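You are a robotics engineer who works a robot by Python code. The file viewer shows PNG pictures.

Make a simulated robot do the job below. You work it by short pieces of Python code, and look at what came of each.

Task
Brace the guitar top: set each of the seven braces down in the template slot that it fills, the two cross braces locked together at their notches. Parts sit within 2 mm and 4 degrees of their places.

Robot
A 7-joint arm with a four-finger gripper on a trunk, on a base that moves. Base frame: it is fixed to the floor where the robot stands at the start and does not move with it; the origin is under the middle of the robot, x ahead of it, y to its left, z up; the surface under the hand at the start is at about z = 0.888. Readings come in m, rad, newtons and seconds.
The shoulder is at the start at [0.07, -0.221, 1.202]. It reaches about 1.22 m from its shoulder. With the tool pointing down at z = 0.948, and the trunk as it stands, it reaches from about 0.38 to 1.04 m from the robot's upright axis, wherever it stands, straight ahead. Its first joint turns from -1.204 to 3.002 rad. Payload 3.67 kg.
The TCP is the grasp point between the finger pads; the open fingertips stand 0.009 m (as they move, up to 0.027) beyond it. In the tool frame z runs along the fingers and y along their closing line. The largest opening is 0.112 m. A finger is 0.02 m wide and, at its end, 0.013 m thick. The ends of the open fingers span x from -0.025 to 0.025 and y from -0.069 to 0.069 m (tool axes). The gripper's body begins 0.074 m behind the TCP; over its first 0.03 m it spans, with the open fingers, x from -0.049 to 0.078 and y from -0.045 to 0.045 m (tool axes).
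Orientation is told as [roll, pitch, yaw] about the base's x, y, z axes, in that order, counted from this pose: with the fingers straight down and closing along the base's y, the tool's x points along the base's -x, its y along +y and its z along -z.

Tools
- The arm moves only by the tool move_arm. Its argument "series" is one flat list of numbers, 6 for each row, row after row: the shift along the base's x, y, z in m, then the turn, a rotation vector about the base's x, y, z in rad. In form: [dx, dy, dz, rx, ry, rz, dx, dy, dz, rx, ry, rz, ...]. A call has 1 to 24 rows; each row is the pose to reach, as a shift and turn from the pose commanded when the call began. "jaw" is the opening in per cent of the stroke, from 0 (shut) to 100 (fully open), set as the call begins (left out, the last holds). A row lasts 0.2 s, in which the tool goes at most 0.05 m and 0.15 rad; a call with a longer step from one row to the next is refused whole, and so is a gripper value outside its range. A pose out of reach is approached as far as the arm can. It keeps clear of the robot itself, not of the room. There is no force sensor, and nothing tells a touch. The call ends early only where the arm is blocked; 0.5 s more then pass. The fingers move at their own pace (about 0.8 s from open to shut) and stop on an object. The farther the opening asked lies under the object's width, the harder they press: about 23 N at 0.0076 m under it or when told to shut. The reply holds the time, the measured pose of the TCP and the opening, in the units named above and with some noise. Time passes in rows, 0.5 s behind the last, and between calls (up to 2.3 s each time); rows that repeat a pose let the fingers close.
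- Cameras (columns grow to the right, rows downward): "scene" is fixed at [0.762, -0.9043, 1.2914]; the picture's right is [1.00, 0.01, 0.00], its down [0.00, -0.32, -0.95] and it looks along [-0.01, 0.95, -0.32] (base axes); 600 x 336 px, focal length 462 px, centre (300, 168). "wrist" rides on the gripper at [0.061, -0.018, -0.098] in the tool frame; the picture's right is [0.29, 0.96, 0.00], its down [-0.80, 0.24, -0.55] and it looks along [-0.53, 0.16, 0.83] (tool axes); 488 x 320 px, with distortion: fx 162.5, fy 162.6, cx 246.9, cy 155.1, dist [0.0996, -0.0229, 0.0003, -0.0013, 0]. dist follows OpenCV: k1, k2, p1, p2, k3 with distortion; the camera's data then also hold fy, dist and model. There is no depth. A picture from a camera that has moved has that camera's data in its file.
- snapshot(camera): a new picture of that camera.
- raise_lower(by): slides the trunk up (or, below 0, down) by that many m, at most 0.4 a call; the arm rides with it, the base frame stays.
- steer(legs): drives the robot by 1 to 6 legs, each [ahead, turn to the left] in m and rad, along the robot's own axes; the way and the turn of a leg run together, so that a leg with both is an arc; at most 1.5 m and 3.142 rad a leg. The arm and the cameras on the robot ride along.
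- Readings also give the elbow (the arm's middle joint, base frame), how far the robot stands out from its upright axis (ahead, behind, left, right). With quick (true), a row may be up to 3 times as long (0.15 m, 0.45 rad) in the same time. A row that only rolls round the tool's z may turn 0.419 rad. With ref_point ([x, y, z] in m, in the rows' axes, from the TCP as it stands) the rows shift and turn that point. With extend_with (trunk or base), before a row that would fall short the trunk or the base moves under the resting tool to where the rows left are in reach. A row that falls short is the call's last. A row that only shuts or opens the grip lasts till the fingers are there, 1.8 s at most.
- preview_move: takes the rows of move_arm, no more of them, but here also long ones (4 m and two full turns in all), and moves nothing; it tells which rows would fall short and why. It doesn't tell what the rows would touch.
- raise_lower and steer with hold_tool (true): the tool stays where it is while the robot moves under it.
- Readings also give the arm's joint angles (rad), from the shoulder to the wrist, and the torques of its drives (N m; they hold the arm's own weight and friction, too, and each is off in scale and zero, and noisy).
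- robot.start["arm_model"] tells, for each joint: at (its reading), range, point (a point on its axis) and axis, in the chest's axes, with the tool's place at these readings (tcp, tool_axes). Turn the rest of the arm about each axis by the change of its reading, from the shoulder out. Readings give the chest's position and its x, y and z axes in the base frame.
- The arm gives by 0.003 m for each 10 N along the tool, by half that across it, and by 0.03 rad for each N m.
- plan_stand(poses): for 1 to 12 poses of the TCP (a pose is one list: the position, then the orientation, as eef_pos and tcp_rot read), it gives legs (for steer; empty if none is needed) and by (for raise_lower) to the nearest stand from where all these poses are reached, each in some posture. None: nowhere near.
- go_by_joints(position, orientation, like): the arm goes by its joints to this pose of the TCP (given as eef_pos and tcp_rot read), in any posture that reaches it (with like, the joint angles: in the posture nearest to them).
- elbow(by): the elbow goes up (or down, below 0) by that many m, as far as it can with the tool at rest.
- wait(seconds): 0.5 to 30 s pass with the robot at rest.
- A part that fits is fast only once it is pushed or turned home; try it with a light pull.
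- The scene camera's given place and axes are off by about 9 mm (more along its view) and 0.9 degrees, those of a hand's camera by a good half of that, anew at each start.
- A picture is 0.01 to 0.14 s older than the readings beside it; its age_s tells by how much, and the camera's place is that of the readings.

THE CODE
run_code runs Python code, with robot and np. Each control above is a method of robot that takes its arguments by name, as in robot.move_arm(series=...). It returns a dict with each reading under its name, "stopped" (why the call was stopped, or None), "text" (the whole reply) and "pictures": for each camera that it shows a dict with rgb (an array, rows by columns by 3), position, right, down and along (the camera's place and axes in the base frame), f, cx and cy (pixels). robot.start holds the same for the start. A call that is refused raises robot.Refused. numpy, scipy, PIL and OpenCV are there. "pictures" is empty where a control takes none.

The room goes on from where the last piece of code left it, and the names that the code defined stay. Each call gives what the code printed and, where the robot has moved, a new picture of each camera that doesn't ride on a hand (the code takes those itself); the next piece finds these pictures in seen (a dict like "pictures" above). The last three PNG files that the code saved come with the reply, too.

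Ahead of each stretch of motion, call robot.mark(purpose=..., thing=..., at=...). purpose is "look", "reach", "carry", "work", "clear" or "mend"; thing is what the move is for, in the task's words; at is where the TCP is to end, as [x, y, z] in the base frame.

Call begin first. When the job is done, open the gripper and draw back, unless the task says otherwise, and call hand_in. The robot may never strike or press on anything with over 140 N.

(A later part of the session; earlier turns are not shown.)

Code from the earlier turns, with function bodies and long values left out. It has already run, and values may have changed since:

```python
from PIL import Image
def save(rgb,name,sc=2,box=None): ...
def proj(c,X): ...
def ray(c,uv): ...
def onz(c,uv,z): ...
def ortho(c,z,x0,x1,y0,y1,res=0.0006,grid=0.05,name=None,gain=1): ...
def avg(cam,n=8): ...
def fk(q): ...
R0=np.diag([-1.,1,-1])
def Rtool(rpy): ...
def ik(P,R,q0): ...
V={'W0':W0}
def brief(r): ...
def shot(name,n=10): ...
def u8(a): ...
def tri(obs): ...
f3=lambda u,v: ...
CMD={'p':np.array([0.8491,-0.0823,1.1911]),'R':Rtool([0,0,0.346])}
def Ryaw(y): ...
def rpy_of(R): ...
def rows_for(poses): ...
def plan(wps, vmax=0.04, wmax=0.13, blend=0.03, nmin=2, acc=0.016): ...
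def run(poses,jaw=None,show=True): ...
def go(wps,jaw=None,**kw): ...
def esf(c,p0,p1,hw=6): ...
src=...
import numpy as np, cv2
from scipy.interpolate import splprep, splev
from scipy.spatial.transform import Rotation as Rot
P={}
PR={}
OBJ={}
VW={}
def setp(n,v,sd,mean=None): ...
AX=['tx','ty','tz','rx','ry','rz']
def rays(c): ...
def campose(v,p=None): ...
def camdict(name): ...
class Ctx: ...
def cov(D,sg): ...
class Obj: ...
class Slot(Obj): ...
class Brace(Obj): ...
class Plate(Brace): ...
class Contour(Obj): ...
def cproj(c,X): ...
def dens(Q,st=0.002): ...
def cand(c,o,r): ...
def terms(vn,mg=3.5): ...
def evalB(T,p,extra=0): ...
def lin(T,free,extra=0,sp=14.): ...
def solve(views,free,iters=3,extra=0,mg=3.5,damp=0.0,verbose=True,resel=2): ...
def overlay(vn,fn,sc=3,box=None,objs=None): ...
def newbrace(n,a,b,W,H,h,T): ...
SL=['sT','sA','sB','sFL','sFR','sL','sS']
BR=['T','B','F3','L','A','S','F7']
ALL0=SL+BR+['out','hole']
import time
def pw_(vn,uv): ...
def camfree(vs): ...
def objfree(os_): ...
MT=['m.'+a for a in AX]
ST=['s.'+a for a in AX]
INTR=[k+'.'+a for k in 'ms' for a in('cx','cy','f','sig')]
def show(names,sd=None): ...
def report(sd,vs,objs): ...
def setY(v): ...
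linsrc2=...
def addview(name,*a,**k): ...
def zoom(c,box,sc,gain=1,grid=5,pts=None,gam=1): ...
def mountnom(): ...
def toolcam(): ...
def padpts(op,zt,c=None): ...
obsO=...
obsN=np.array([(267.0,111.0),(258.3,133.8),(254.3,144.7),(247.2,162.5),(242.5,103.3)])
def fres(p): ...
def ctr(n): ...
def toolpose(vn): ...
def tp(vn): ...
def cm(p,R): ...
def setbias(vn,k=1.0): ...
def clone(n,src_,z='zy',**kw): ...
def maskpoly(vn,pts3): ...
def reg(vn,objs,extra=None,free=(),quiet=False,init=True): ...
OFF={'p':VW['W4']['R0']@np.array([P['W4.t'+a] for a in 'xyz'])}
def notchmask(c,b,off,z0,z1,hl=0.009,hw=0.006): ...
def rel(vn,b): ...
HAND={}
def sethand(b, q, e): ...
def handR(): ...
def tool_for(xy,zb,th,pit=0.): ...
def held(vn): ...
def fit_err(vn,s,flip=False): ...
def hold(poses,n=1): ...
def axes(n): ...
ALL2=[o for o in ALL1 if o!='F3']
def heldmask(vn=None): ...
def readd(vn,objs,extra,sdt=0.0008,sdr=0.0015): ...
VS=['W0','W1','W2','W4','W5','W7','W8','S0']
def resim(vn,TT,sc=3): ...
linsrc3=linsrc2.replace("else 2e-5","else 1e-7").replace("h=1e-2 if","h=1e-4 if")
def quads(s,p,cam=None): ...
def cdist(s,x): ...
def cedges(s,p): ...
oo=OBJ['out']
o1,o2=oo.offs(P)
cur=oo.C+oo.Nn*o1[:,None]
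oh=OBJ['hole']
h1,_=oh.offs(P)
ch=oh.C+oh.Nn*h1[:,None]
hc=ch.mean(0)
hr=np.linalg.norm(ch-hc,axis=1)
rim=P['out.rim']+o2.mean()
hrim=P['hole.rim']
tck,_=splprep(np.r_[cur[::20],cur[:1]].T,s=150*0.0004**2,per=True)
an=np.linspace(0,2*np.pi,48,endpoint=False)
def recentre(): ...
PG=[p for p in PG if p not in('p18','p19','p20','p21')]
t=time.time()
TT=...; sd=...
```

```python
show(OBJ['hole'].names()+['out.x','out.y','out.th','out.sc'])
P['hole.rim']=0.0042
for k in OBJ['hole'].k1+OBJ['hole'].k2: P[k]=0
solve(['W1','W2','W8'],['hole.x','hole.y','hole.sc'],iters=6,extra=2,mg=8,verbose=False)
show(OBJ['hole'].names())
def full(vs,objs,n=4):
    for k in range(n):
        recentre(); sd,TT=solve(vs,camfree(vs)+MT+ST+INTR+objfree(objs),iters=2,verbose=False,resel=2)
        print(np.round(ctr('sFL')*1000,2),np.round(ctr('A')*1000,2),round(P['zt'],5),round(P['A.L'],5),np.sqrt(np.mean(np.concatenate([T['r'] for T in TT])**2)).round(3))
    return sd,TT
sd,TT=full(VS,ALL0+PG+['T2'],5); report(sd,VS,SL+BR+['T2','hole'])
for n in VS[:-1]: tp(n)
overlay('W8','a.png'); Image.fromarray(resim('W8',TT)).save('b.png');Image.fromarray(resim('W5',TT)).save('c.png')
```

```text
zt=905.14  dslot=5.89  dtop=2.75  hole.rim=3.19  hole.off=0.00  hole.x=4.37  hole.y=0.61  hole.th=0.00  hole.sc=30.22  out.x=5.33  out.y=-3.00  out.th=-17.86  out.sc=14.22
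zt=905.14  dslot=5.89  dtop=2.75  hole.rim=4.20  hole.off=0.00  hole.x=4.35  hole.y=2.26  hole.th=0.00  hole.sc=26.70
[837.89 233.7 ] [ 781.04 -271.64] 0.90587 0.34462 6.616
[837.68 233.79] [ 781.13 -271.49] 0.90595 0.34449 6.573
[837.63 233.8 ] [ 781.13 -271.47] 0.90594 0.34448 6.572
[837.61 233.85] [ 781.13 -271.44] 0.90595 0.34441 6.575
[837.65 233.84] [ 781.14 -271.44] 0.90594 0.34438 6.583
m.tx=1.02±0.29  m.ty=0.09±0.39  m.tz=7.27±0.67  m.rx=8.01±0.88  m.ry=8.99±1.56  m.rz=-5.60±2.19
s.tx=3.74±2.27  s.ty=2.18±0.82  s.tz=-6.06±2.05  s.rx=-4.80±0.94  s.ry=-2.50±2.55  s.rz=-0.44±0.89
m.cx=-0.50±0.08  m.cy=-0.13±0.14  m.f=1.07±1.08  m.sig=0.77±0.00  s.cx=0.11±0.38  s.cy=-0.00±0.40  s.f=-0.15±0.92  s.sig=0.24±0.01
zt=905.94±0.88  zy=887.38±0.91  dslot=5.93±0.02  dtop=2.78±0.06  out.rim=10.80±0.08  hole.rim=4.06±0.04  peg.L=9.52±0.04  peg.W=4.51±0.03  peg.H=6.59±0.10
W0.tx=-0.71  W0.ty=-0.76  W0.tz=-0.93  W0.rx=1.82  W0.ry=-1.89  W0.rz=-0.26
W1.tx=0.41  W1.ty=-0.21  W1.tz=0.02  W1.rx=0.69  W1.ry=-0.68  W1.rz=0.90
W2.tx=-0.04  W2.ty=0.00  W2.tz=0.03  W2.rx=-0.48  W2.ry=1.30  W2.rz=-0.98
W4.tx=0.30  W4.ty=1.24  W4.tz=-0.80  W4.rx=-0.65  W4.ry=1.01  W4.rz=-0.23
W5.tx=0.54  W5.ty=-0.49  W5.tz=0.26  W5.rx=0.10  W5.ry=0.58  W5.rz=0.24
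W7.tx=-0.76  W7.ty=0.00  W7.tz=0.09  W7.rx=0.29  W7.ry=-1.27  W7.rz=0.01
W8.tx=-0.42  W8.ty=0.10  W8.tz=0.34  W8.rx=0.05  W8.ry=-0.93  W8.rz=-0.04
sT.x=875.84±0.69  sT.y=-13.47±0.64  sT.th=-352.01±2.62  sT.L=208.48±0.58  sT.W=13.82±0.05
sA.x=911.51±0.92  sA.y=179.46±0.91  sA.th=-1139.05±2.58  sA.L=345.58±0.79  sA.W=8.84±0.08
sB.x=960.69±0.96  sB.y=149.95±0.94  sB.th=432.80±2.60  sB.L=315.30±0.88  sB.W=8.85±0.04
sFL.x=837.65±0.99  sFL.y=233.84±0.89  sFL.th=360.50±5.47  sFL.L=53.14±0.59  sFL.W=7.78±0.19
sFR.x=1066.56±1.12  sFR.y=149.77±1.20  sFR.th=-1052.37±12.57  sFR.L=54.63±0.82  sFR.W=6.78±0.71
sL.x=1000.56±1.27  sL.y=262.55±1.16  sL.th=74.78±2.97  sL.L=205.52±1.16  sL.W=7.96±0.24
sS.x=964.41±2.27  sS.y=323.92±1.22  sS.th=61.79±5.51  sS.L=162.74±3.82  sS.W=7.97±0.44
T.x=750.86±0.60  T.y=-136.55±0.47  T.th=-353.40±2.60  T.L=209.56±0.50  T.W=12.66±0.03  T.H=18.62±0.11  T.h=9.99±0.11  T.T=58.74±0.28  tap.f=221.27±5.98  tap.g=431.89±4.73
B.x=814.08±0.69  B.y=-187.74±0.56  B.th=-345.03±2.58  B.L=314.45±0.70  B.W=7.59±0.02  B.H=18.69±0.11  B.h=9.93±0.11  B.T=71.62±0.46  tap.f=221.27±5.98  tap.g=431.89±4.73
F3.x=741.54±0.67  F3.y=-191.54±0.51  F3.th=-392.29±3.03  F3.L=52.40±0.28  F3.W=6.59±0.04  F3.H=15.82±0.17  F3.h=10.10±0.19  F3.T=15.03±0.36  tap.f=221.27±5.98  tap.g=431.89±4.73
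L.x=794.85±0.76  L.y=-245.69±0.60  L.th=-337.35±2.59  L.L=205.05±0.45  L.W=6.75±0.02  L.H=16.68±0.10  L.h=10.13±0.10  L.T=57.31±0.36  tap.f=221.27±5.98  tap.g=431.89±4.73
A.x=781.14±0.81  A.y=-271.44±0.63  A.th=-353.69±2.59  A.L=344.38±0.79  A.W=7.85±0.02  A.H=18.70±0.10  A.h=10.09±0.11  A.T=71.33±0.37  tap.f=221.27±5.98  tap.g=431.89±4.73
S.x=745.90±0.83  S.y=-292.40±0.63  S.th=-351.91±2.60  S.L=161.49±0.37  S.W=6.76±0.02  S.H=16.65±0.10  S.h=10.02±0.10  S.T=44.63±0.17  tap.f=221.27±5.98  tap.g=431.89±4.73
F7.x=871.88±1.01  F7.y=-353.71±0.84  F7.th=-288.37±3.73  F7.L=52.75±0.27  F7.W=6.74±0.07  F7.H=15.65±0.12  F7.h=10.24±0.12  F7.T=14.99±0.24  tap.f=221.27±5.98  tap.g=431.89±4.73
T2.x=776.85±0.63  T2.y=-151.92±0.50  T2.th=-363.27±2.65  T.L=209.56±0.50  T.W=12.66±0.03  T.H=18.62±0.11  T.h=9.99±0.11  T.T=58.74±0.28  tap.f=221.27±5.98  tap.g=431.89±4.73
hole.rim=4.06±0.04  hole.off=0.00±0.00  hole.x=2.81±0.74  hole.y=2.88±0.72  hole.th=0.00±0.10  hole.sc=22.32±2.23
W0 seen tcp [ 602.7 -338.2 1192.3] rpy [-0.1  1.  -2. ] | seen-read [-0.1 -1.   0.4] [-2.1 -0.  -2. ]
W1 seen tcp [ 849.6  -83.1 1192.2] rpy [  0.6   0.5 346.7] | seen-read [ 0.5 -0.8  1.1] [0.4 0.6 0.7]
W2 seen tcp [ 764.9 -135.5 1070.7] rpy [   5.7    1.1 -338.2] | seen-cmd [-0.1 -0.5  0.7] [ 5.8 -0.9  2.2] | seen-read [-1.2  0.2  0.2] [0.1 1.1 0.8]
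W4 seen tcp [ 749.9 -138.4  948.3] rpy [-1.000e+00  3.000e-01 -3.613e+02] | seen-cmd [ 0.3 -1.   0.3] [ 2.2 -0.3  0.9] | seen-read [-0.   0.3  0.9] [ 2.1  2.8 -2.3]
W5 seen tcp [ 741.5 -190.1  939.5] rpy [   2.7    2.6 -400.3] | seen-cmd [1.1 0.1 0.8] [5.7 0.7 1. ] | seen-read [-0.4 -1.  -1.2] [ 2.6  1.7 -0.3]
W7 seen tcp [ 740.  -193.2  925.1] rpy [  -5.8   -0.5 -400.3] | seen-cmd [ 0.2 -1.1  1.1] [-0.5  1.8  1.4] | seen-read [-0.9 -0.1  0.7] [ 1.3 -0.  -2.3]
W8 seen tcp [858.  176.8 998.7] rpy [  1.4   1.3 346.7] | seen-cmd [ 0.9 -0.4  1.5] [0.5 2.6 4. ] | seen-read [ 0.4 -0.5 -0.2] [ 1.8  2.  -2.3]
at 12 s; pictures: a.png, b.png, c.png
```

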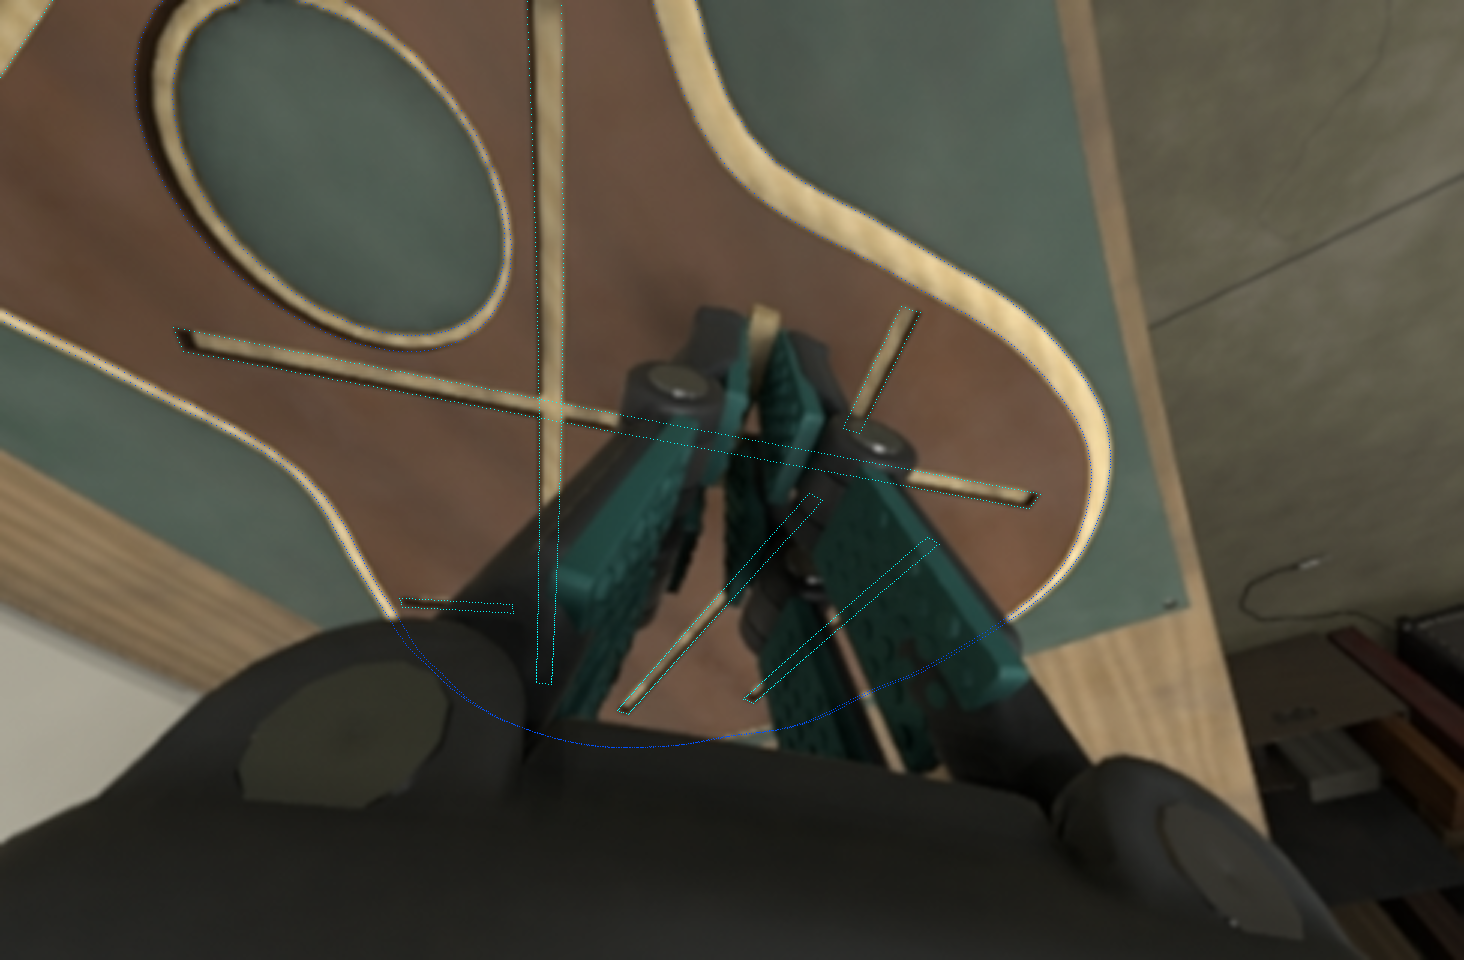

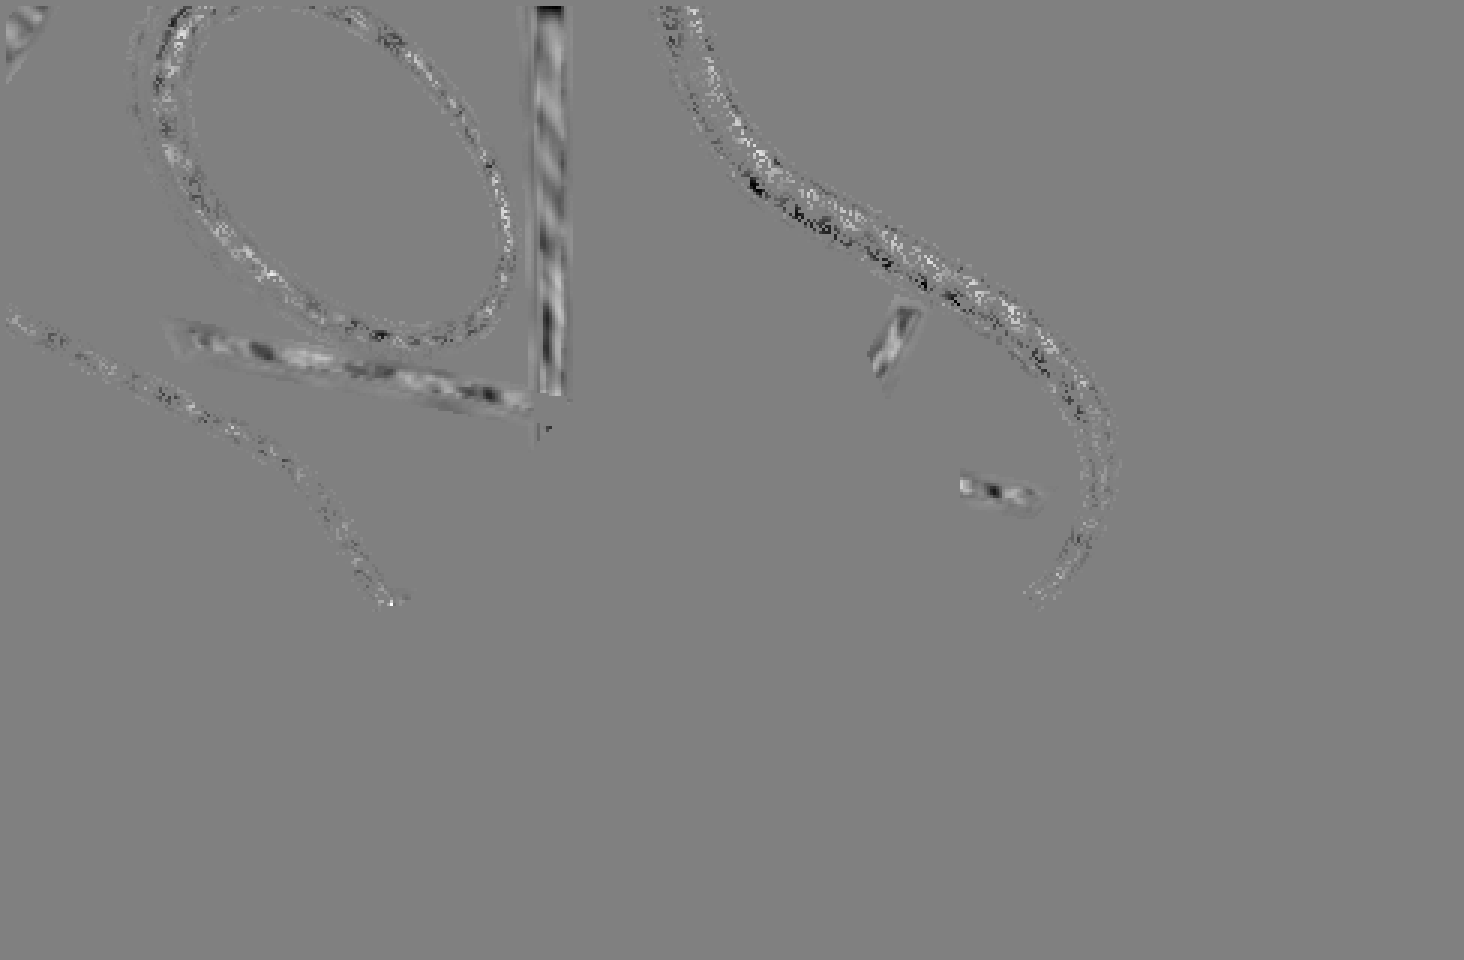

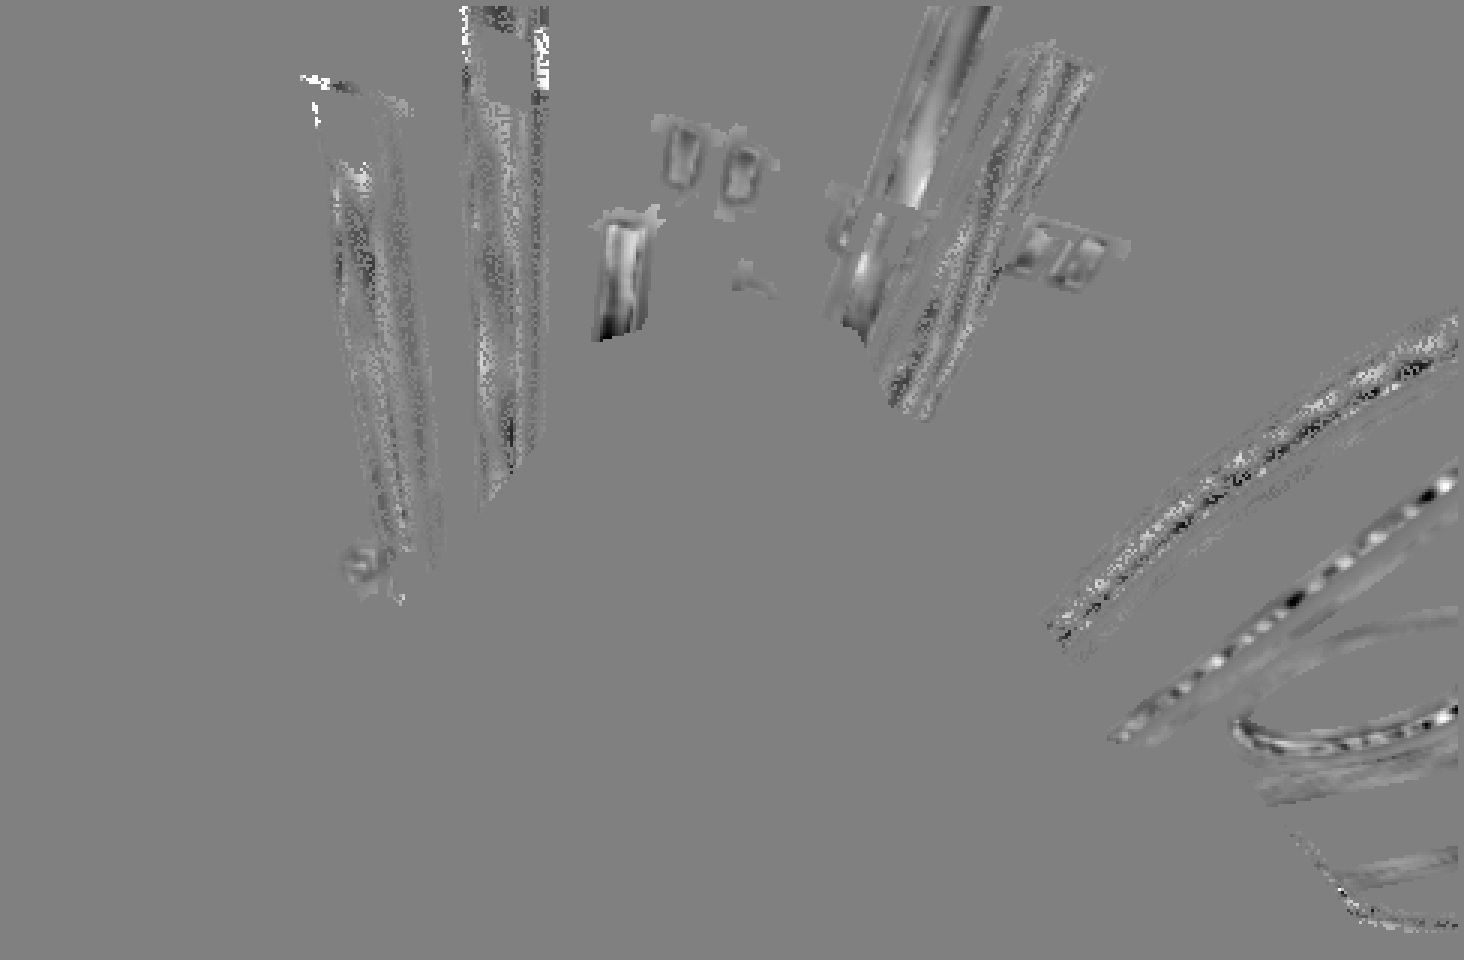

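```python
setp('pad.tip',0.0264,0.002); setp('pad.xo',0.025,0.0004); setp('pad.xi',0.005,0.0005); setp('pad.g',0,0.0005); setp('pad.z0',0.009,0.0004)
PADN=['pad.tip','pad.xo','pad.xi','pad.g','pad.z0']
def padres():
    c=toolcam(); xo,xi,g=P['pad.xo'],P['pad.xi'],P['pad.g']; xs=[xo,xi,-xi,-xo]
    A=np.array([[x,s*(0.1116/2+g),P['pad.z0']] for s in(-1,1) for x in xs]); B=np.array([[x,0.0185/2+g,P['pad.tip']] for x in xs]+[[xo,-0.0185/2-g,P['pad.tip']]])
    return np.r_[(cproj(c,A)[0]-obsO).ravel(),(cproj(c,B)[0]-obsN).ravel()]/0.35
a=src.index('def solve('); b=src.index('def overlay(')
solsrc=src[a:b].replace("        sd=np.array([PR","""        ns=[n for n in MT+PADN if n in ix]
        if ns:
            r0=padres(); J=[]
            for n in ns:
                P[n]+=1e-7; J.append((padres()-r0)/1e-7); P[n]-=1e-7
            J=np.array(J).T; ii=[ix[n] for n in ns]; Hs[np.ix_(ii,ii)]+=J.T@J; g[ii]+=J.T@r0
        sd=np.array([PR""",1); exec(solsrc)
for a in 'xyz': PR['m.t'+a]=(0,0.005)
ts,Rs=mountnom(); print(np.round(ts*1000,1)); print(np.round((Rs*Rs.mean().inv()).as_rotvec()*1000,1)); MT0=ts.mean(0); MR0=Rs.mean().as_matrix(); print(MT0,MR0)
INTR=INTR+PADN
sd,TT=full(VS,ALL0+PG+['T2'],2); show(MT+INTR,sd); print(np.round(padres(),1))
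for n in VS[:-1]: tp(n)
TIP=P['pad.tip']
q,e=rel('W7','F3'); sethand('F3',q,e)
FING=[[(228,99.5),(247,100),(250,104),(250,200),(200,200)],[(259.5,108),(280,112),(300,200),(250,200),(250,118),(257,116)]]
def inhand(vn,fit=('x','y'),show_=True,extra=None):
    b=OBJ[HAND['b']]; c=dict(V[vn]); tc=toolcam(); 
    # camera in the tool-down frame, as given (nominal mount); the mount error is added by the fit code
    Rn=R0@MR0; c.update(position=R0@MT0,right=Rn[:,0],down=Rn[:,1],along=Rn[:,2])
    addview('H',c,['held']); v=VW['H']; m=np.zeros(c['rgb'].shape[:2],np.uint8); m[116:]=1; m[:2]=1
    dx=(c['opening']-0.0072)/2/0.00072
    cv2.fillPoly(m,[np.round(np.array(FING[0])-[dx,0.3*dx]).astype(np.int32),np.round(np.array(FING[1])+[dx,0.3*dx]).astype(np.int32)],1)
    for e_ in extra or []: cv2.fillPoly(m,[np.round(np.array(e_)).astype(np.int32)],1)
    v['ok']=(m==0).ravel()
    mm=dict(b.m)
    for k,val,s_ in(('x',HAND['o'][0],0.002),('y',HAND['o'][1],0.001),('z',HAND['o'][2],0.001),('th',HAND['yaw'],0.01),('pit',HAND['pit'],0.01),('rol',0,0.01)): setp('held.'+k,val,s_); mm[k]='held.'+k
    Brace('held',mm); fr=['held.'+k for k in fit]
    sd,TT=solve(['H'],fr,iters=6,verbose=False,resel=2); show(fr,sd)
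    if show_: overlay('H','h.png',9,(205,0,310,130))
    return np.array([P['held.x'],P['held.y'],P['held.z']]),P['held.th']
print(HAND); print(inhand('W7')); print(inhand('W8'))
```

```text
[[ 59.9 -18.  -98.5]
 [ 60.1 -19.7 -99.6]
 [ 61.8 -18.4 -98.7]
 [ 61.2 -18.4 -98.1]
 [ 61.  -18.4 -98.1]
 [ 60.  -20.  -97.8]
 [ 61.6 -16.8 -99.8]
 [ 61.7 -18.  -99.1]
 [ 60.8 -18.7 -98.5]]
[[ 0.8 -2.4 -0.1]
 [ 0.1 -1.4 -3.1]
 [ 1.8  0.2 -0.6]
 [ 1.   0.9  1.9]
 [ 0.8  2.6  1.8]
 [-0.2  1.1 -0.9]
 [-0.7 -0.6  0.1]
 [-1.4 -0.7  0.3]
 [-2.2  0.3  0.6]]
[ 0.06091509 -0.01848495 -0.09870517] [[ 2.88069914e-01 -7.97389138e-01 -5.30270013e-01]
 [ 9.57609367e-01  2.39962291e-01  1.59381300e-01]
 [ 1.55889959e-04 -5.53704489e-01  8.32713225e-01]]
[838.13 233.31] [ 780.95 -272.1 ] 0.90564 0.34458 6.574
[838.13 233.33] [ 780.94 -272.13] 0.90563 0.34463 6.586
m.tx=0.48±0.14  m.ty=-0.09±0.26  m.tz=7.40±0.50  m.rx=8.11±0.88  m.ry=8.21±0.97  m.rz=-4.46±1.10  m.cx=-0.50±0.08  m.cy=-0.13±0.14  m.f=0.81±1.07  m.sig=0.77±0.00  s.cx=0.09±0.38  s.cy=-0.00±0.40  s.f=-0.16±0.92  s.sig=0.24±0.01  pad.tip=26.48±0.53  pad.xo=24.55±0.13  pad.xi=5.18±0.11  pad.g=0.37±0.15  pad.z0=8.95±0.39
[ 0.4 -0.5  0.3 -0.3  0.8 -0.1  0.5  0.3  1.1  0.2 -0.2  0.6  0.2  0.7
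  0.4 -0.9 -0.3 -0.  -0.6  0.3 -1.  -0.1 -0.4  0.3 -1.8 -0.4]
W0 seen tcp [ 602.6 -337.9 1192.2] rpy [-1.1 -0.1 -0.7] | seen-read [-0.2 -0.7  0.3] [-3.1 -1.1 -0.7]
W1 seen tcp [ 849.7  -82.9 1192. ] rpy [ -0.5  -0.7 348.1] | seen-read [ 0.6 -0.6  0.9] [-0.2 -0.9  2.1]
W2 seen tcp [ 765.4 -135.4 1070.5] rpy [   4.7   -0.  -336.9] | seen-cmd [ 0.4 -0.4  0.5] [ 4.5 -1.6  3.5] | seen-read [-0.7  0.3 -0. ] [-1.2  0.4  2.1]
W4 seen tcp [ 750.3 -138.3  948. ] rpy [  -2.    -0.8 -360. ] | seen-cmd [ 0.7 -0.9 -0. ] [ 0.9 -1.1  2.2] | seen-read [0.4 0.4 0.6] [ 0.8  2.  -1. ]
W5 seen tcp [ 741.9 -190.   939.2] rpy [   1.7    1.4 -399. ] | seen-cmd [1.5 0.2 0.5] [ 4.4 -0.   2.3] | seen-read [-0.  -0.9 -1.5] [1.2 1.  1. ]
W7 seen tcp [ 740.4 -193.1  924.8] rpy [  -6.7   -1.6 -399. ] | seen-cmd [ 0.5 -1.1  0.8] [-1.8  1.1  2.7] | seen-read [-0.5 -0.   0.4] [ 0.  -0.7 -1. ]
W8 seen tcp [858.3 177.  998.4] rpy [  0.5   0.  348. ] | seen-cmd [ 1.2 -0.1  1.2] [0.2 1.1 5.4] | seen-read [ 0.7 -0.3 -0.5] [ 1.4  0.5 -1. ]
  tips in F3 frame mm [-0.51 -1.5  11.22] mrad [-6.7 -1.6 -5.3]
{'b': 'F3', 'o': array([ 0.0005117,  0.       , -0.0376997]), 'pit': np.float64(0.0016455781587059182), 'yaw': 0.0}
held.x=0.08±0.16  held.y=-0.02±0.15
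(array([ 7.99606644e-05, -1.51903222e-05, -3.76997009e-02]), 0.0)
held.x=1.43±0.13  held.y=0.48±0.18
(array([ 0.00142983,  0.00047819, -0.0376997 ]), 0.0)
at 12 s; pictures: h.png
```

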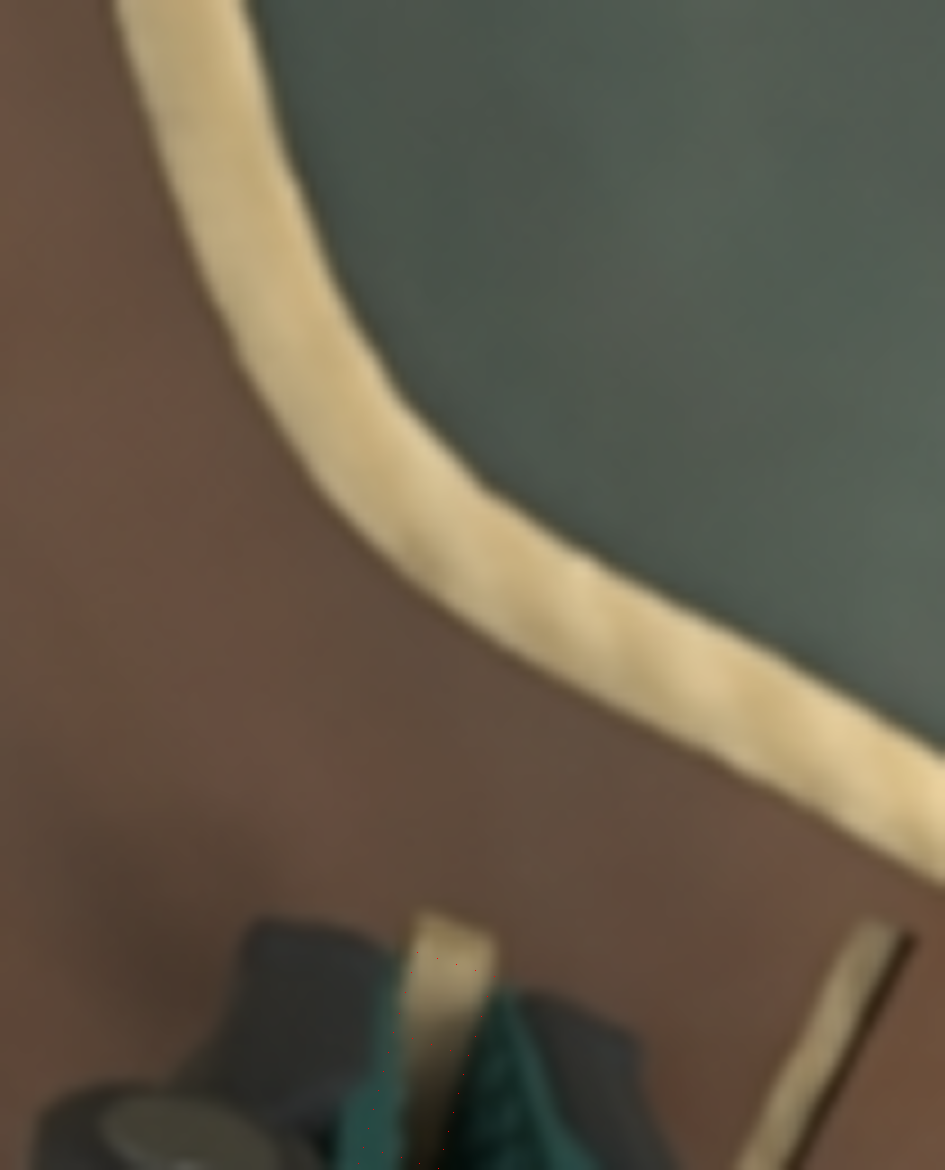

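```python
HAND['o'][0]=0.0003
setbias('W8'); OFF['p']=np.zeros(3)
def slotpose(s,dz,flip=False,du=0,dv=0,pit=0):
    u_,v_=axes(s); return tool_for(ctr(s)+du*u_+dv*v_,P['zt']+dz,P[s+'.th']+(np.pi if flip else 0),pit)
r=run(hold(plan([cm(*slotpose('sFL',0.03)),cm(*slotpose('sFL',0.004))],acc=0.012,blend=0.02)))
c=shot('W9'); TPL=SL+['out','hole']
reg('W9',TPL,extra=heldmask()); overlay('W9','a.png'); q,e=fit_err('W9','sFL')
```

```text
t 13.4 pos [0.8361, 0.2328, 0.946] rpy [-0.001, 0.002, 0.356] open 0.0072 stopped None
  q [2.435, -0.26, 0.161, 1.864, 0.169, -0.546, 0.138] tau [39.43, 11.38, -3.26, -10.7, -0.09, 0.1, -0.05] chest [0.1681, 0.0285, 1.2016]
  rows 6 meas-cmd mm [-0.5 -0.5 -0.1] mrad [-2.   4.2  2.3]
W9.tx=-0.59±0.09  W9.ty=0.30±0.12  W9.tz=-0.06±0.03  W9.rx=2.37±0.56  W9.ry=-0.60±0.37  W9.rz=1.43±0.26
W9 seen tcp [837.1 232.6 946.8] rpy [ -1.2   4.2 355.5] | seen-cmd [ 0.5 -0.7  0.7] [-3.   6.1  1.8] | seen-read [ 1.  -0.2  0.8] [-1.   2.  -0.5]
   rms {'sA': 6.6, 'sB': 4.4, 'sFR': 6.0, 'out': 9.7, 'hole': 4.5}
  F3 foot in sFL frame mm [-1.1  -0.32  3.51] mrad [-1.2  5.8 -3.6] ends y [-0.22 -0.41] z [3.66 3.35]
at 13 s; pictures: scene, a.png
```

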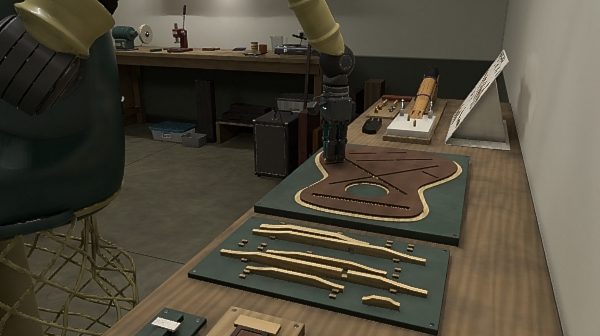

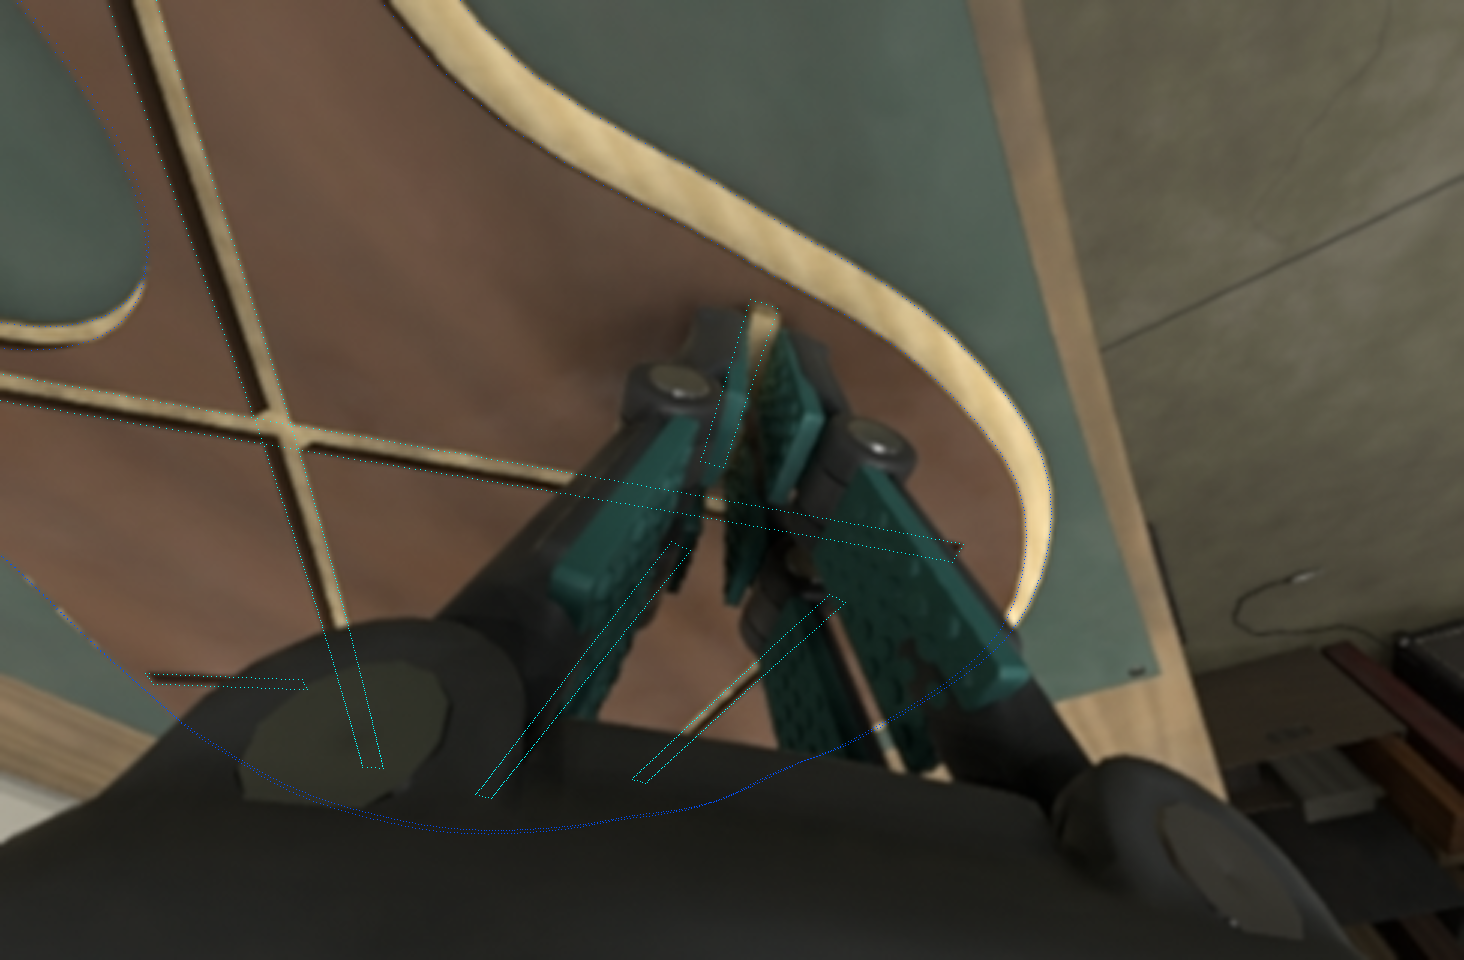

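```python
MCL=[(0,845),(230,668),(410,612),(440,610),(618,420),(620,372),(650,358),(680,353),(693,303),(745,306),(750,298),(783,305),(786,326),(828,340),(837,385),(852,413),(895,418),(920,450),(920,482),(1024,630),(1032,655),(1099,752),(1160,756),(1242,786),(1372,960),(0,960)]
WIN=[(706,535),(718,535),(718,607),(738,613),(736,642),(753,667),(770,740),(606,714),(668,600),(694,594)]
_av2=addview
def addview(name,c,objs,extra=None,**k):
    _av2(name,c,objs,extra=extra,**k)
    if 'dist' in c and c['opening']<0.0092:
        m=np.zeros(c['rgb'].shape[:2],np.uint8); cv2.fillPoly(m,[np.round(np.array(MCL)/3).astype(np.int32)],1); cv2.fillPoly(m,[np.round(np.array(WIN)/3).astype(np.int32)],0)
        for e_ in extra or []: cv2.fillPoly(m,[np.round(np.array(e_)).astype(np.int32)],1)
        m=cv2.dilate(m,np.ones((3,3),np.uint8)); m[:2]=1;m[-2:]=1;m[:,:2]=1;m[:,-2:]=1; VW[name]['ok']=(m==0).ravel()
readd('W8',ALL2,heldmask()); readd('W9',TPL,heldmask())
VS=['W0','W1','W2','W4','W5','W7','W8','W9','S0']
sd,TT=full(VS,ALL0+PG+['T2'],2); TIP=P['pad.tip']
for o in ('sFL','sFR','F3'): show(OBJ[o].names(),sd)
q,e=rel('W7','F3'); sethand('F3',q,e); HAND['o'][0]-=0.0002; tp('W9'); q,e=fit_err('W9','sFL')
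Image.fromarray(zoom(V['W9'],(230,85,280,135),16,1.3,gam=.8)).save('b.png'); overlay('W8','a.png',14,(270,90,320,155))
```

```text
[838.03 233.44] [ 780.98 -272.18] 0.90552 0.34482 6.622
[838.03 233.4 ] [ 780.97 -272.18] 0.90551 0.34485 6.602
sFL.x=838.03±0.60  sFL.y=233.40±0.61  sFL.th=356.67±4.30  sFL.L=53.14±0.58  sFL.W=7.83±0.16  zt=905.51±0.74  dslot=5.93±0.02
sFR.x=1066.74±0.78  sFR.y=149.08±0.68  sFR.th=-1069.90±9.70  sFR.L=54.35±0.71  sFR.W=7.56±0.15  zt=905.51±0.74  dslot=5.93±0.02
F3.x=741.42±0.44  F3.y=-192.17±0.41  F3.th=-393.11±2.02  F3.L=52.48±0.27  F3.W=6.60±0.04  F3.H=15.83±0.17  F3.h=10.09±0.19  F3.T=15.05±0.36  zy=886.98±0.77  tap.f=222.82±6.01  tap.g=434.53±4.75
  tips in F3 frame mm [-0.55 -1.51 11.27] mrad [-6.6 -1.9 -5.8]
W9 seen tcp [836.9 232.7 946.7] rpy [ -1.3   3.2 356. ] | seen-cmd [ 0.3 -0.6  0.6] [-2.8  5.2  2.2] | seen-read [ 0.8 -0.1  0.7] [-0.7  1.  -0. ]
  F3 foot in sFL frame mm [-1.06 -0.28  3.42] mrad [-1.3  5.1 -0.7] ends y [-0.26 -0.3 ] z [3.55 3.28]
at 13 s; pictures: b.png, a.png
```

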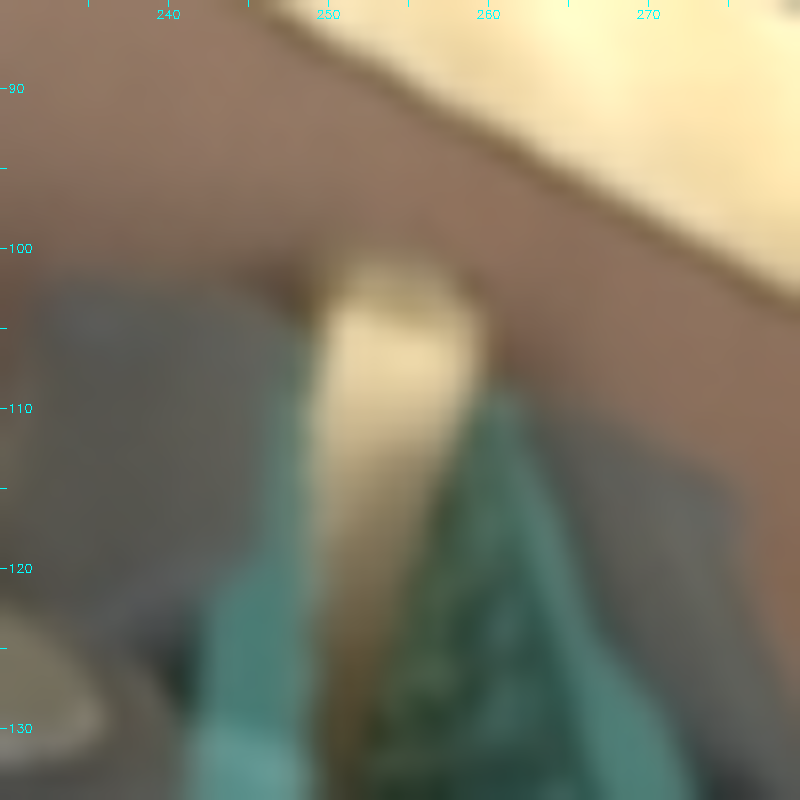

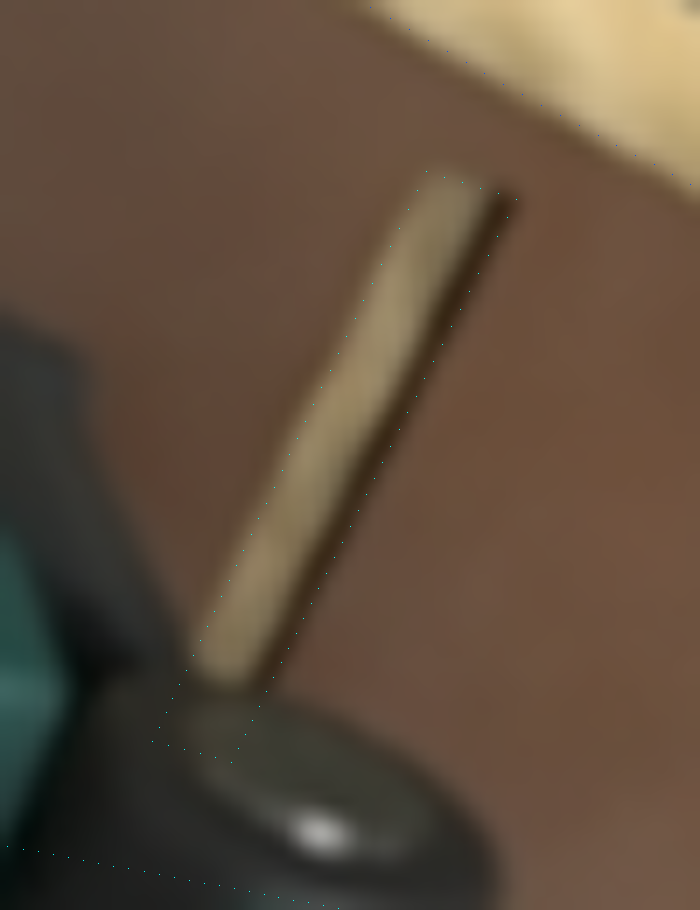

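```python
def nudge(s,du,dv,dzs,dyaw=0,dpit=0,flip=False,jaw=None,nh=1):
    u_,v_=axes(s)
    if flip: u_,v_=-u_,-v_
    dR=Rot.from_rotvec(np.r_[v_*dpit,dyaw]).as_matrix()
    o=CMD['R']@R0.T@HAND['o']; p=CMD['p']+np.r_[du*u_+dv*v_,0]+o-dR@o
    return run(hold([(p+[0,0,z],dR@CMD['R']) for z in dzs],nh),jaw)
r=nudge('sFL',0.0012,0.0003,[-0.0015,-0.0035,-0.005])
c=shot('W10'); reg('W10',TPL,extra=heldmask()); q,e=fit_err('W10','sFL')
Image.fromarray(np.hstack([zoom(V[k],(230,85,280,135),14,1.3,gam=.8) for k in('W9','W10')])).save('b.png')
```

```text
t 14.6 pos [0.8369, 0.235, 0.9421] rpy [-0.001, 0.002, 0.356] open 0.0072 stopped None
  q [2.426, -0.26, 0.159, 1.859, 0.169, -0.543, 0.138] tau [39.98, 10.42, -3.04, -10.31, 0.0, -0.02, 0.15] chest [0.1682, 0.0284, 1.2016]
  rows 4 meas-cmd mm [-0.7  1.   1. ] mrad [-2.   4.2  2.3]
W10.tx=-0.30±0.09  W10.ty=0.20±0.11  W10.tz=-0.27±0.03  W10.rx=1.45±0.50  W10.ry=1.79±0.33  W10.rz=-0.77±0.25
W10 seen tcp [838.5 232.9 942.1] rpy [ -1.1   2.7 356.3] | seen-cmd [ 1.  -1.1  0.9] [-2.4  4.7  2.6] | seen-read [ 1.6 -2.1 -0. ] [-0.3  0.6  0.3]
   rms {'sA': 6.4, 'sB': 5.9, 'sFL': 1.5, 'sFR': 4.2, 'sS': 7.0, 'out': 9.6, 'hole': 3.5}
  F3 foot in sFL frame mm [ 0.57 -0.65 -1.22] mrad [-1.1  4.6 -0.3] ends y [-0.64 -0.65] z [-1.1  -1.34]
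at 15 s; pictures: scene, b.png
```

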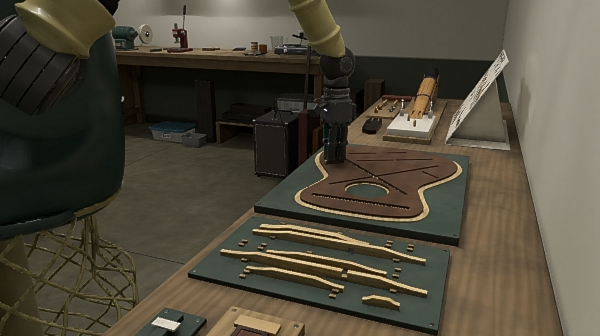

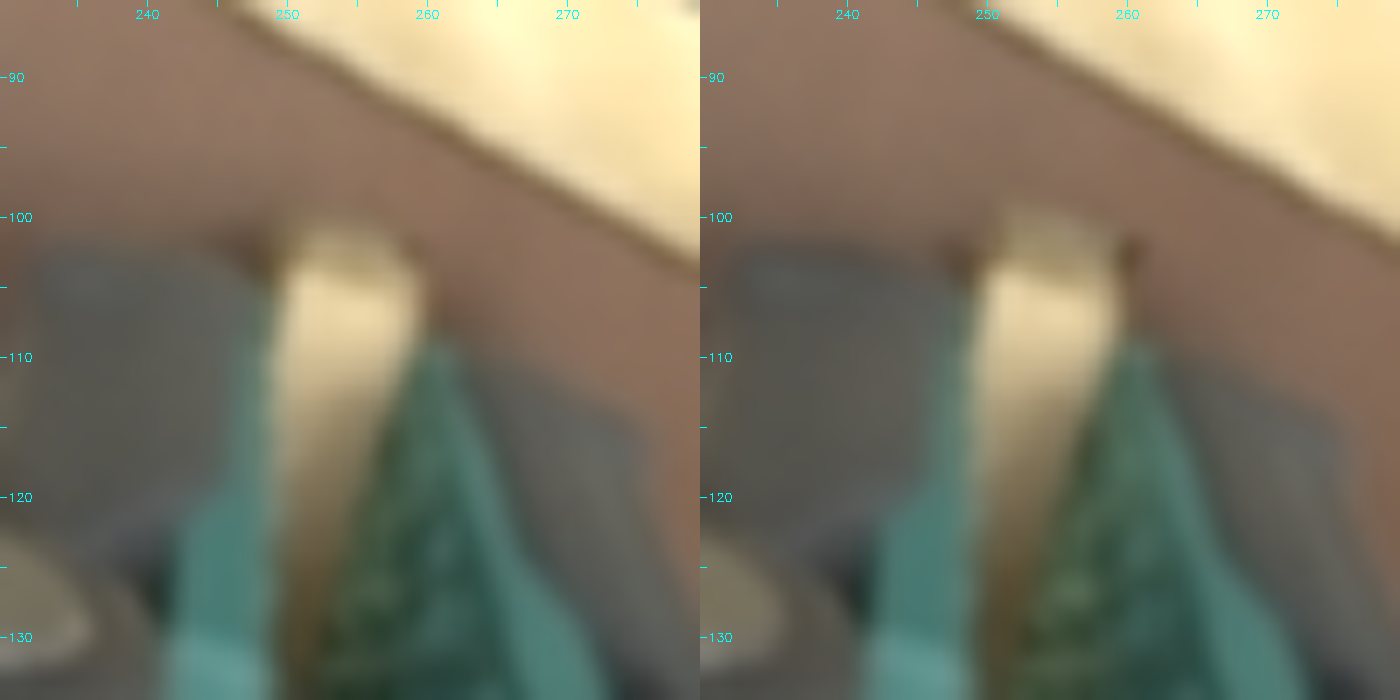

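```python
r=nudge('sFL',-0.0002,0.0006,[-0.0012,-0.003,-0.004])
c=shot('W11'); reg('W11',TPL,extra=heldmask()); q,e=fit_err('W11','sFL')
Image.fromarray(np.hstack([zoom(V[k],(230,85,280,135),14,1.3,gam=.8) for k in('W10','W11')])).save('b.png')
```

```text
t 15.5 pos [0.8374, 0.2345, 0.941] rpy [-0.001, -0.006, 0.356] open 0.0072 stopped None
  q [2.426, -0.264, 0.161, 1.861, 0.171, -0.531, 0.14] tau [35.73, 10.15, -3.03, -10.08, -0.06, 0.17, 0.19] chest [0.1678, 0.029, 1.2017]
  rows 4 meas-cmd mm [ 0.2 -0.   3.9] mrad [ 0.7 -3.3  2.3]
W11.tx=-0.60±0.09  W11.ty=0.76±0.11  W11.tz=-0.16±0.03  W11.rx=4.40±0.50  W11.ry=0.87±0.33  W11.rz=-0.33±0.24
W11 seen tcp [838.  233.7 941.1] rpy [ -1.5  -3.6 356.4] | seen-cmd [ 0.8 -0.8  3.9] [-0.6 -1.3  2.7] | seen-read [ 0.6 -0.8  0.1] [-1.3  2.1  0.4]
   rms {'sA': 6.5, 'sB': 6.3, 'sFR': 4.4, 'sS': 5.9, 'out': 10.0, 'hole': 3.8}
  F3 foot in sFL frame mm [ 0.6   0.24 -2.2 ] mrad [-1.5 -1.7 -0.3] ends y [0.25 0.24] z [-2.25 -2.16]
at 16 s; pictures: scene, b.png
```

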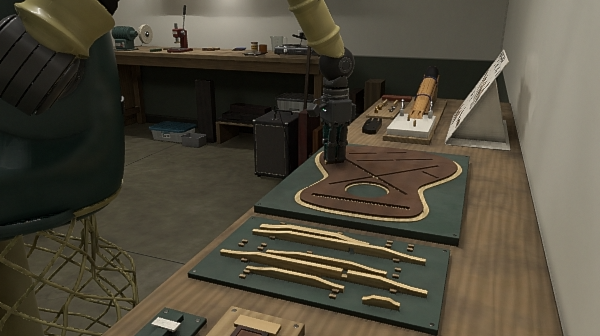

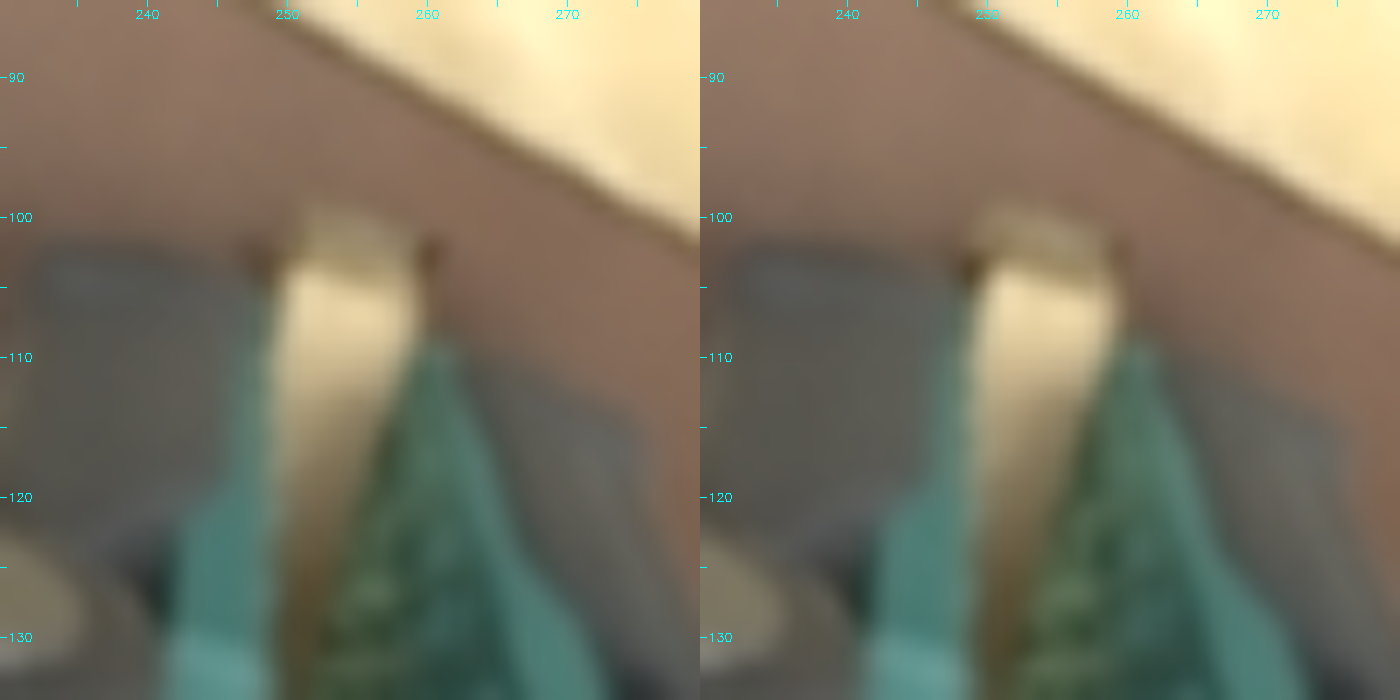

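```python
def endprof(vn,z):
    # brightness along the brace's axis near the camera-side end, as seen on the level z (tool-down frame)
    c=toolcam(); xs=np.arange(-0.031,-0.0205,0.0005); out=[]
    Y=V[vn]['rgb']@np.array([.299,.587,.114]); Yl=(Y/255)**2.2
    for x in xs:
        X=np.array([[x,y,z] for y in np.linspace(-0.0015,0.0015,7)]); uv,_=cproj(c,X@R0); uv=uv.astype(np.float32)
        out.append(cv2.remap(Yl.astype(np.float32),uv[None,:,0],uv[None,:,1],cv2.INTER_CUBIC).mean())
    return xs,np.array(out)
zf=HAND['o'][2]
print(np.round(endprof('W7',zf)[0]*1000,1))
for k in('W7','W8','W9','W10','W11'): print(k,np.round(endprof(k,zf)[1]*1000).astype(int))
print('model near end of brace',(HAND['o'][0]-P['F3.L']/2)*1000)
for k in('W9','W10','W11'):
    p,R=toolpose(k); us,vs=axes('sFL'); X=np.r_[ctr('sFL')-us*P['sFL.L']/2,P['zt']]; t,_=campose(VW[k]); Rd=R@R0.T; a=Rd.T@(X-p); b=Rd.T@(t-p); print(k,'slot end',np.round(a*1000,2),'seen on foot level at',np.round((b+(a-b)*(zf-b[2])/(a[2]-b[2]))*1000,2))
    X=np.r_[ctr('sFL')-us*P['sFL.L']/2,P['zt']]
a=R0@toolcam()['position']; X=HAND['o']+[-P['F3.L']/2,0,P['F3.h']]; print('top edge of end seen at',(a+(X-a)*(zf-a[2])/(X[2]-a[2]))*1000)
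```

```text
[-31.  -30.5 -30.  -29.5 -29.  -28.5 -28.  -27.5 -27.  -26.5 -26.  -25.5
 -25.  -24.5 -24.  -23.5 -23.  -22.5 -22.  -21.5 -21. ]
W7 [ 46  44  42  41  39  37  35  33  31  30  31  35  42  47  56  84 133 180
 205 210 206]
W8 [ 74  74  73  73  72  72  72  71  70  68  77 106 147 176 190 209 234 253
 260 257 250]
W9 [ 66  66  65  64  63  62  60  58  60  67  80  97 115 126 138 171 223 268
 292 293 286]
W10 [ 61  60  59  58  56  54  53  56  65  76  85  90  96 102 114 148 204 255
 282 285 276]
W11 [ 65  64  63  61  60  58  56  57  64  79  93  97  92  90 101 141 206 267
 300 304 295]
model near end of brace -25.89514698970563
W9 slot end [-25.16   0.27 -41.26] seen on foot level at [-25.99  -0.18 -37.76]
W10 slot end [-26.8    0.63 -36.61] seen on foot level at [-26.53   0.79 -37.76]
W11 slot end [-26.82  -0.26 -35.46] seen on foot level at [-26.27   0.04 -37.76]
top edge of end seen at [-23.26541912   1.41657736 -37.75770286]
at 16 s; pictures: none, as the robot has not moved
```

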